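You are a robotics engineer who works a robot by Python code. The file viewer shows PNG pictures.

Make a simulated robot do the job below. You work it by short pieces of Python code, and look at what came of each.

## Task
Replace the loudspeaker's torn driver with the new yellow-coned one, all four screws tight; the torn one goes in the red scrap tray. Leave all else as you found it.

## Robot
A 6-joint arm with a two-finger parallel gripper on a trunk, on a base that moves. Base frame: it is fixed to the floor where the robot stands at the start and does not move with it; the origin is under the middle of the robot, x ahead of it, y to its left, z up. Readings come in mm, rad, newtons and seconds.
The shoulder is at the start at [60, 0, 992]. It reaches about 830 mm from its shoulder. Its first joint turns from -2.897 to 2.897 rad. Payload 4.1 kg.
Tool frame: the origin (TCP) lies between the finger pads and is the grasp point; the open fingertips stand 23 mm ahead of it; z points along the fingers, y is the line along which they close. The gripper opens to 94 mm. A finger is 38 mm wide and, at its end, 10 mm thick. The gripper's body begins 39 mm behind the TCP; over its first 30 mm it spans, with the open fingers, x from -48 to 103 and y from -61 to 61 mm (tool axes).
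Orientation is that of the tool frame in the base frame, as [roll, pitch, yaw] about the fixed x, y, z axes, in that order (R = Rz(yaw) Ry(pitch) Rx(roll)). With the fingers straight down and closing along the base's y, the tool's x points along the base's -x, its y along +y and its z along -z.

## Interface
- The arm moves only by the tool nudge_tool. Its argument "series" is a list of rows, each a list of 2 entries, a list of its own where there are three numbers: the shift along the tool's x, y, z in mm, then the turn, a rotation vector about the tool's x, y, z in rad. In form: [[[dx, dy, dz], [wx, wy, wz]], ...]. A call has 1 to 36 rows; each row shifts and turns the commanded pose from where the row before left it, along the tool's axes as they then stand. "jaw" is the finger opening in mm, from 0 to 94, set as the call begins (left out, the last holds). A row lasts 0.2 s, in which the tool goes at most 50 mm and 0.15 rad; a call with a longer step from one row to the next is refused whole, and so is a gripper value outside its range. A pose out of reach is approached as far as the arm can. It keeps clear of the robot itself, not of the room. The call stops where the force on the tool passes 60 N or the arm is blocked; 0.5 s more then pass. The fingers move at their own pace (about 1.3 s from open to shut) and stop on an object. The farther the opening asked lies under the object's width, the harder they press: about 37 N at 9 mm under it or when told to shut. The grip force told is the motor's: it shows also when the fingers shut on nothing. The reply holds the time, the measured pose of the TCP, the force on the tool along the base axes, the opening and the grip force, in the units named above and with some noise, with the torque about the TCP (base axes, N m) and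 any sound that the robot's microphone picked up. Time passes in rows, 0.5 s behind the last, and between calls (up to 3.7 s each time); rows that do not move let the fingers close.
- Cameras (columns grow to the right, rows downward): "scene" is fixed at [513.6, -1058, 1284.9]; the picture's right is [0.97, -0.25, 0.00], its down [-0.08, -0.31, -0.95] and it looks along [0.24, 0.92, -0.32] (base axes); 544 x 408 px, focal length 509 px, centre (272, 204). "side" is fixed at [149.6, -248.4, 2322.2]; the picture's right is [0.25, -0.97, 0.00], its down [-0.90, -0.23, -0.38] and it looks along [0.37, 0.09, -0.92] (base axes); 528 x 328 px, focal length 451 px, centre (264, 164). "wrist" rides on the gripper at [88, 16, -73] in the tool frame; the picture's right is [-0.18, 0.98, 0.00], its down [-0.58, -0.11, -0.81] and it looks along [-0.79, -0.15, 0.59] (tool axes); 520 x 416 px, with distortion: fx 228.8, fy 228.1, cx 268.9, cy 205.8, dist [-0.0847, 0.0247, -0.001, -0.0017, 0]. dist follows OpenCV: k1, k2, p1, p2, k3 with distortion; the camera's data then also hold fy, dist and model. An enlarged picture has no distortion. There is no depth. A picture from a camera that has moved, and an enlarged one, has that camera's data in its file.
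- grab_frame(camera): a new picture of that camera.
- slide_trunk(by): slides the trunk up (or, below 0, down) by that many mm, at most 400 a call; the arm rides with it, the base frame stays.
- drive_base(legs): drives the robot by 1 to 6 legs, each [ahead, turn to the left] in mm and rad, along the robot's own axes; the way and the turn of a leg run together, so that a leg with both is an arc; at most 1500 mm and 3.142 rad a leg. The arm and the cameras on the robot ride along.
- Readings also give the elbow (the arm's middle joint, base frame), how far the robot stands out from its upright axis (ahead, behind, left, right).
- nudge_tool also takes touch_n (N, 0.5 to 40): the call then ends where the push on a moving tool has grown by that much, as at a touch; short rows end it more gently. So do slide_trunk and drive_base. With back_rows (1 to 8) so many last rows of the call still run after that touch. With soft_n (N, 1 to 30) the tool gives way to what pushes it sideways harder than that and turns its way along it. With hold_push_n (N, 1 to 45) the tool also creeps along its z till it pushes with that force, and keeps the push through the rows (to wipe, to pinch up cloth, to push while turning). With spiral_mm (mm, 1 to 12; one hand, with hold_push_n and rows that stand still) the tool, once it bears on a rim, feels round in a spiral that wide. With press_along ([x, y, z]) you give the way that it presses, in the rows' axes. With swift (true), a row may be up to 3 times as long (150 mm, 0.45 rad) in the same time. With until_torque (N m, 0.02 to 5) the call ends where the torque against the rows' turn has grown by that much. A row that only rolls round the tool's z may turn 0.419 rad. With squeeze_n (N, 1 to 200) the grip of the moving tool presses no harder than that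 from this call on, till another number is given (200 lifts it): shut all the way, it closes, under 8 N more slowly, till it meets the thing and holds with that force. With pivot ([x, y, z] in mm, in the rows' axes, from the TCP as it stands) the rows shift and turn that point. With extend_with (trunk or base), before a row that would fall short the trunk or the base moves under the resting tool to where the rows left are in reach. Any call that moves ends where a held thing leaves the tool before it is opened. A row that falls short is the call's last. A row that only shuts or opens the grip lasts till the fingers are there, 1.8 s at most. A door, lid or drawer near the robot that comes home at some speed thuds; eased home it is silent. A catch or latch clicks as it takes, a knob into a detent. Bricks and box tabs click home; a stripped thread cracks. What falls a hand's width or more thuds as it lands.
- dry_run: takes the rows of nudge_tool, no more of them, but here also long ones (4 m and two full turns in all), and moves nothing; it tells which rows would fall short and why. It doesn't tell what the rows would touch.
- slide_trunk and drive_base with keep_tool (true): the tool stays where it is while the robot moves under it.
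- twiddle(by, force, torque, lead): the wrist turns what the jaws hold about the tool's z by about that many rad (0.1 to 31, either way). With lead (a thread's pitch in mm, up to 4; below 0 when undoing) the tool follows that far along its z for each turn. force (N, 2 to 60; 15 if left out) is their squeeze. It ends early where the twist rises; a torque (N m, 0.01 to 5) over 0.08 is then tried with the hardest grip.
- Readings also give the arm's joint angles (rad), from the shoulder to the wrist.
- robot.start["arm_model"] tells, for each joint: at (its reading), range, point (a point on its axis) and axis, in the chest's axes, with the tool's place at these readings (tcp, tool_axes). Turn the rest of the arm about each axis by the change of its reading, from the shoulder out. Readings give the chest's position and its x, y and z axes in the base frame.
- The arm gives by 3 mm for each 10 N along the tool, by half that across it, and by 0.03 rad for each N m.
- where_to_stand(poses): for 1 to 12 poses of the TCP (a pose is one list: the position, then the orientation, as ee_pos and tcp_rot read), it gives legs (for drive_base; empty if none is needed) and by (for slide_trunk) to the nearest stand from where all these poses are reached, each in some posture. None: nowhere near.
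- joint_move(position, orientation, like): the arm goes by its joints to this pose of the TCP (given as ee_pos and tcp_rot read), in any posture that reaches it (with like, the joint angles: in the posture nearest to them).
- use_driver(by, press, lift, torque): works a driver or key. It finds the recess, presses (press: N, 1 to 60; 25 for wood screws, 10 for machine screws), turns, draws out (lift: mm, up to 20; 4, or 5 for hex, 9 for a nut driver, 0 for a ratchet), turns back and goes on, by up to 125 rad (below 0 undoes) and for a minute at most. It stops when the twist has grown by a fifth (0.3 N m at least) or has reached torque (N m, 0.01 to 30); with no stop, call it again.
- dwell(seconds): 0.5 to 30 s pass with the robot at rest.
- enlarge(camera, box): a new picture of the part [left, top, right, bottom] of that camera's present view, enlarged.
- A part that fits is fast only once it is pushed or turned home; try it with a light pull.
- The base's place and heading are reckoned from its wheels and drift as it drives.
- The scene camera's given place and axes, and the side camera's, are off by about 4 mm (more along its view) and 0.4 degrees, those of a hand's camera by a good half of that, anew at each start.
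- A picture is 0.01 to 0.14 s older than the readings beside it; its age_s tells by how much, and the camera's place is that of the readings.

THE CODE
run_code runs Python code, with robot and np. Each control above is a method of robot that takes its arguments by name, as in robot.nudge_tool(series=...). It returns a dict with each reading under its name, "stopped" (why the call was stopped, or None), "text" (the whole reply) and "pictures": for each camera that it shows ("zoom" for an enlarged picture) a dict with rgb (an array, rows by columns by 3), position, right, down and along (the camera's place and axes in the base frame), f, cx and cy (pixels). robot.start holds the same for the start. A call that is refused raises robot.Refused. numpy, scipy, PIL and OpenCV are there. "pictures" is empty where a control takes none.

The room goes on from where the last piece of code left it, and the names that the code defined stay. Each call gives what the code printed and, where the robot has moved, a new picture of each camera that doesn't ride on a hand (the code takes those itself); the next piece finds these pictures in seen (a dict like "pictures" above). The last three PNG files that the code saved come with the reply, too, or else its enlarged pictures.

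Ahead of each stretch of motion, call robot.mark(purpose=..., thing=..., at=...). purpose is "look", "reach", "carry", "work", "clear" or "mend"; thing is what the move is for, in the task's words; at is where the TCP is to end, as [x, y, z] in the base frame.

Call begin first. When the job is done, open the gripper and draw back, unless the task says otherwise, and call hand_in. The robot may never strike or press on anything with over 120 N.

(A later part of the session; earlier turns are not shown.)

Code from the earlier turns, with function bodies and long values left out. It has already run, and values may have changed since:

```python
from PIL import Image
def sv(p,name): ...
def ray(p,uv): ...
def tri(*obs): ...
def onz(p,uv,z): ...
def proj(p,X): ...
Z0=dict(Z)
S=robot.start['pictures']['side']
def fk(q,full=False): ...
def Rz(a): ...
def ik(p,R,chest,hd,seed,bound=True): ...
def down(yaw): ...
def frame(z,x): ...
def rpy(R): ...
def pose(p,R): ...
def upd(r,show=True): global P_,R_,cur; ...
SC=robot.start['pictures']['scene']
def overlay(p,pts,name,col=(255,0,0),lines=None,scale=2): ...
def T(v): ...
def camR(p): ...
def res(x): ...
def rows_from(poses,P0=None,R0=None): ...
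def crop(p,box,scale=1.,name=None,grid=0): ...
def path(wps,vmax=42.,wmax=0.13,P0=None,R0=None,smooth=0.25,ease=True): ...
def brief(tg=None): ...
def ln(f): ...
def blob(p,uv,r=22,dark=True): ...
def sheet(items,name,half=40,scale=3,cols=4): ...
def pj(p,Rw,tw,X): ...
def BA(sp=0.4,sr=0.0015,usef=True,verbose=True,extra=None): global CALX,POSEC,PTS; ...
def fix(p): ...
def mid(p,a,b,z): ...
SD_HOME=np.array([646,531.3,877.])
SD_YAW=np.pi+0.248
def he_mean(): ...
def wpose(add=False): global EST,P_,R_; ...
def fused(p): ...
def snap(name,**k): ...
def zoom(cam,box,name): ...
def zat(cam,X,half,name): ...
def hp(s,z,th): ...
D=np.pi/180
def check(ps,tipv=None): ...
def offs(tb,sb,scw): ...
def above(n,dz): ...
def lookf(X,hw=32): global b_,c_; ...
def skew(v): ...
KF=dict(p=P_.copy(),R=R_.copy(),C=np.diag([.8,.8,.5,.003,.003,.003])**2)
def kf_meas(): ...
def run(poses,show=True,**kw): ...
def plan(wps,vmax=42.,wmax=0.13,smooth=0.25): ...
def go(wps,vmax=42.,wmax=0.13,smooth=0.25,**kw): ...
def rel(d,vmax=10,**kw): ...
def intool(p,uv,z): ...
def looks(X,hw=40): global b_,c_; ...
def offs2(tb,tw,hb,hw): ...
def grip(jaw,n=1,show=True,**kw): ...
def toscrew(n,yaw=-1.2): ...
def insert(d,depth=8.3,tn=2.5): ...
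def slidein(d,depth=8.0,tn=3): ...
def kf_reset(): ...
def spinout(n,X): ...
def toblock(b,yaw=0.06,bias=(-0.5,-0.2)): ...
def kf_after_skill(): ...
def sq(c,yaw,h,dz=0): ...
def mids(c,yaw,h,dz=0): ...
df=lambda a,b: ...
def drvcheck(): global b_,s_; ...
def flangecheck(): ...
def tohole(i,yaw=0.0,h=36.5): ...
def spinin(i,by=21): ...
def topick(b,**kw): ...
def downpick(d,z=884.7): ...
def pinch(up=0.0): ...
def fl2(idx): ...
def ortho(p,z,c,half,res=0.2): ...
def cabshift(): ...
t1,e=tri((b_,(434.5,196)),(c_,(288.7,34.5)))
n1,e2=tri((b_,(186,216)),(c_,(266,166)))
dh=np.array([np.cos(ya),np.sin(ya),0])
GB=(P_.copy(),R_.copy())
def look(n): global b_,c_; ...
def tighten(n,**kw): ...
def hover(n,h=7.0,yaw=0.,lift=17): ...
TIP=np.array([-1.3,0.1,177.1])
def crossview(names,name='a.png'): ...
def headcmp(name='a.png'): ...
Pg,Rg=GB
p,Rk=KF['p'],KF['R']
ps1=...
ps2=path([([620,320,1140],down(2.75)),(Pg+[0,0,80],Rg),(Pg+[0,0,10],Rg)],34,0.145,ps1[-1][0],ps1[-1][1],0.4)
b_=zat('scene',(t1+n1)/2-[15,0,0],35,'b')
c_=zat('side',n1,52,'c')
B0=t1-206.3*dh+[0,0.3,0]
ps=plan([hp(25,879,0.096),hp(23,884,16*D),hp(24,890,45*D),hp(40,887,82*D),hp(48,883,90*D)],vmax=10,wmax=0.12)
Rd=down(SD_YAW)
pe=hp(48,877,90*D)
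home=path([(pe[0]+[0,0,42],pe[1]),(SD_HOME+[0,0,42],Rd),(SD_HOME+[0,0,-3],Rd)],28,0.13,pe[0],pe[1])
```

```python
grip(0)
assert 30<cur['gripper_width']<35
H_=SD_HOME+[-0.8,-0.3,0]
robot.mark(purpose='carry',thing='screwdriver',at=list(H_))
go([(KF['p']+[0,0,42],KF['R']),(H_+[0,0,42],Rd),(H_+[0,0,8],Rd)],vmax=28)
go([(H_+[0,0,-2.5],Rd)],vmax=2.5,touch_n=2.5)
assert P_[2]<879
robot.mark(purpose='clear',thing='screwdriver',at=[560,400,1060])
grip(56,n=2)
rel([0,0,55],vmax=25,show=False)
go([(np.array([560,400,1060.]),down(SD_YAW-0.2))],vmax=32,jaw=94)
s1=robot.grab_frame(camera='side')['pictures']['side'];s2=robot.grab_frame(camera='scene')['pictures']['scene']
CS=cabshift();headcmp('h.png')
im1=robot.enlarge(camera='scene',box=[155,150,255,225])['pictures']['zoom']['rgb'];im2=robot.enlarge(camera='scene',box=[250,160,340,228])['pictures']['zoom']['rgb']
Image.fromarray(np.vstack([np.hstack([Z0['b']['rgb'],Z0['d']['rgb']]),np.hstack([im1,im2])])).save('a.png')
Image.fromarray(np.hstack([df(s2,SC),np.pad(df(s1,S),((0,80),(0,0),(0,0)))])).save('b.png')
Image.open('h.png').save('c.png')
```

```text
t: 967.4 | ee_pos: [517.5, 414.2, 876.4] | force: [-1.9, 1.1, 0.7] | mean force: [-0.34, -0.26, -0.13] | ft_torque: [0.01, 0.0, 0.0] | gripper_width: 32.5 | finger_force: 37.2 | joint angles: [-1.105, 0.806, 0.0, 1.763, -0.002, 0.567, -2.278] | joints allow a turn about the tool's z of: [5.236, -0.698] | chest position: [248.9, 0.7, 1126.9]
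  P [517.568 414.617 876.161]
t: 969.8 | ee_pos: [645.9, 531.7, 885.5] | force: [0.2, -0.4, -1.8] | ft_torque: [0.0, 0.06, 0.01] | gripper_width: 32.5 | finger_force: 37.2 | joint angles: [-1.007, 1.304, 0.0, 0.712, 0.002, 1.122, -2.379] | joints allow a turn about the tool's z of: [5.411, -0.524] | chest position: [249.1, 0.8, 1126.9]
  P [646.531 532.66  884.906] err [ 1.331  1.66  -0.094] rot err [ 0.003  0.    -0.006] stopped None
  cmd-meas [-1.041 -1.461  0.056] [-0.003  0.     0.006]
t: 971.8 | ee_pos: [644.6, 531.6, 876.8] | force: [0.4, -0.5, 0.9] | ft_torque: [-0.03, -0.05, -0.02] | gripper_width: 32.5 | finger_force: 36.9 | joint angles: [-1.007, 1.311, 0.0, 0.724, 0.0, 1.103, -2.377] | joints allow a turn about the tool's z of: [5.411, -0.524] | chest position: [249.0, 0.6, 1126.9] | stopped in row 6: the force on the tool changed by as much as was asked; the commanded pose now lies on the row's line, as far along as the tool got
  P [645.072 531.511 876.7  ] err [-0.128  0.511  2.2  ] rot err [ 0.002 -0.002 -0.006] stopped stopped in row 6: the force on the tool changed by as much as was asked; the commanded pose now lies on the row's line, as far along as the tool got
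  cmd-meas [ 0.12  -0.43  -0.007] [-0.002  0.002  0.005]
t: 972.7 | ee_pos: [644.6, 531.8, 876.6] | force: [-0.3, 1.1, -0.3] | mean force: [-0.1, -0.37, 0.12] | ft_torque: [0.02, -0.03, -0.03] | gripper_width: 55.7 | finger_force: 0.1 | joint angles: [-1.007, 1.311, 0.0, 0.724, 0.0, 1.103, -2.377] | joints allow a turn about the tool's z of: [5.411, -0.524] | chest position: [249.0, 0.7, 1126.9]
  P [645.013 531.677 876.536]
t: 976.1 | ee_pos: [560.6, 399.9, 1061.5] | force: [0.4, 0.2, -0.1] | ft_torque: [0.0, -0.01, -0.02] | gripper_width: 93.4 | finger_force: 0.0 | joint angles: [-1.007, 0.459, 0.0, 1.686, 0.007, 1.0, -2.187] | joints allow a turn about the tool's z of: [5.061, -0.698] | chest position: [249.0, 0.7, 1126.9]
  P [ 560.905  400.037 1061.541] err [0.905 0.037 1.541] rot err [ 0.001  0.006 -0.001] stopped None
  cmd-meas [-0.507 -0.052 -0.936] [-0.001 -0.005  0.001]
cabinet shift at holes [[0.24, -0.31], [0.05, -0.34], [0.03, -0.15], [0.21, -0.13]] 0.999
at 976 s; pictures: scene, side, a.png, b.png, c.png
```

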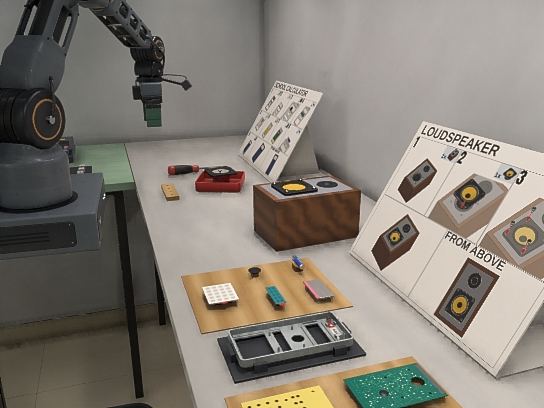

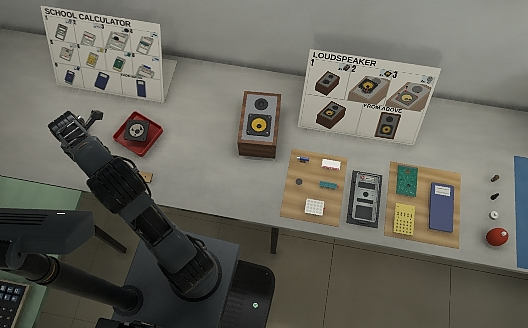

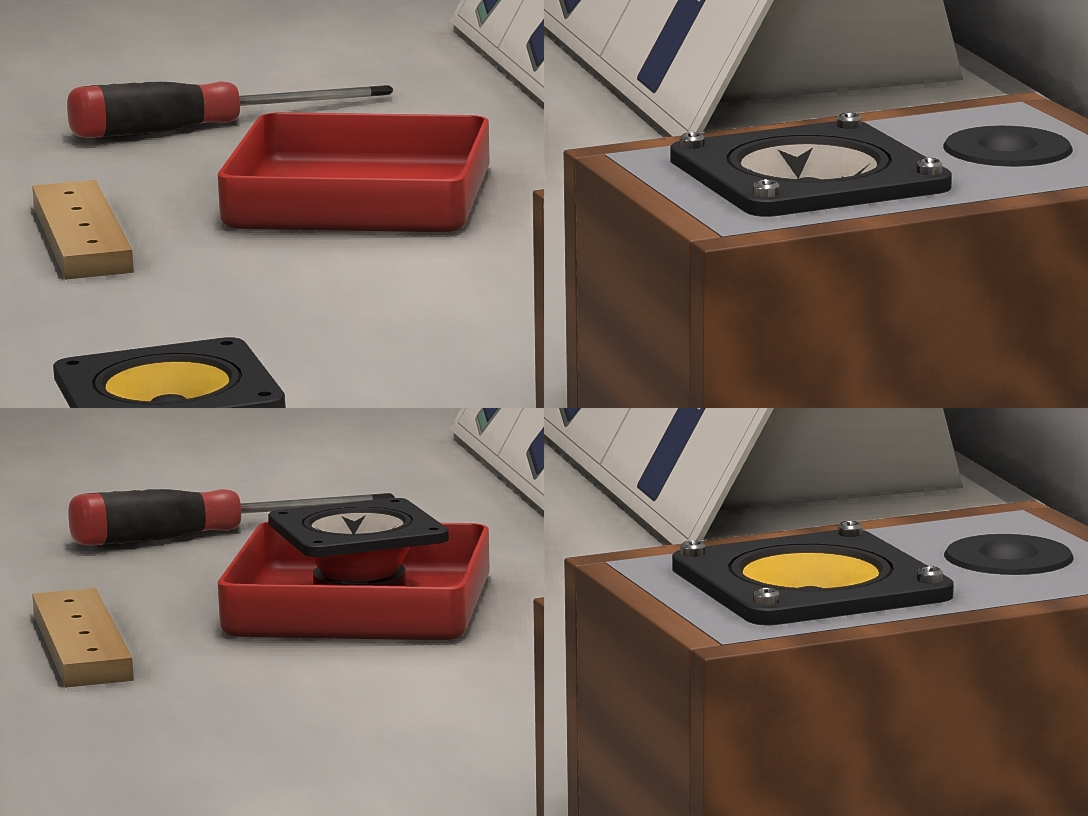

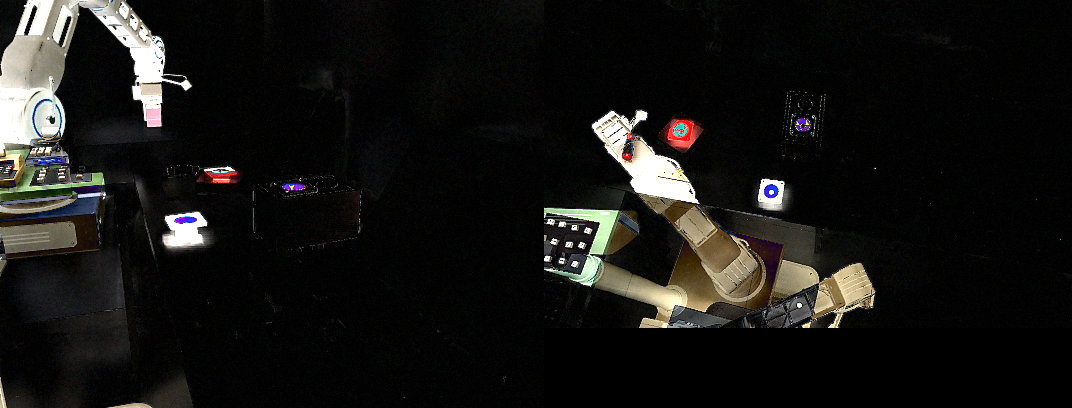

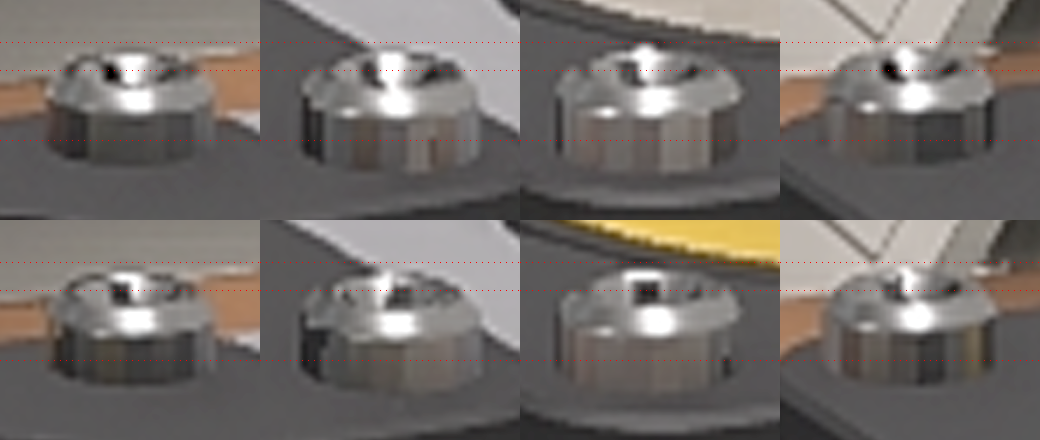

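Request:
hand_in()

```text
Handed in.
```

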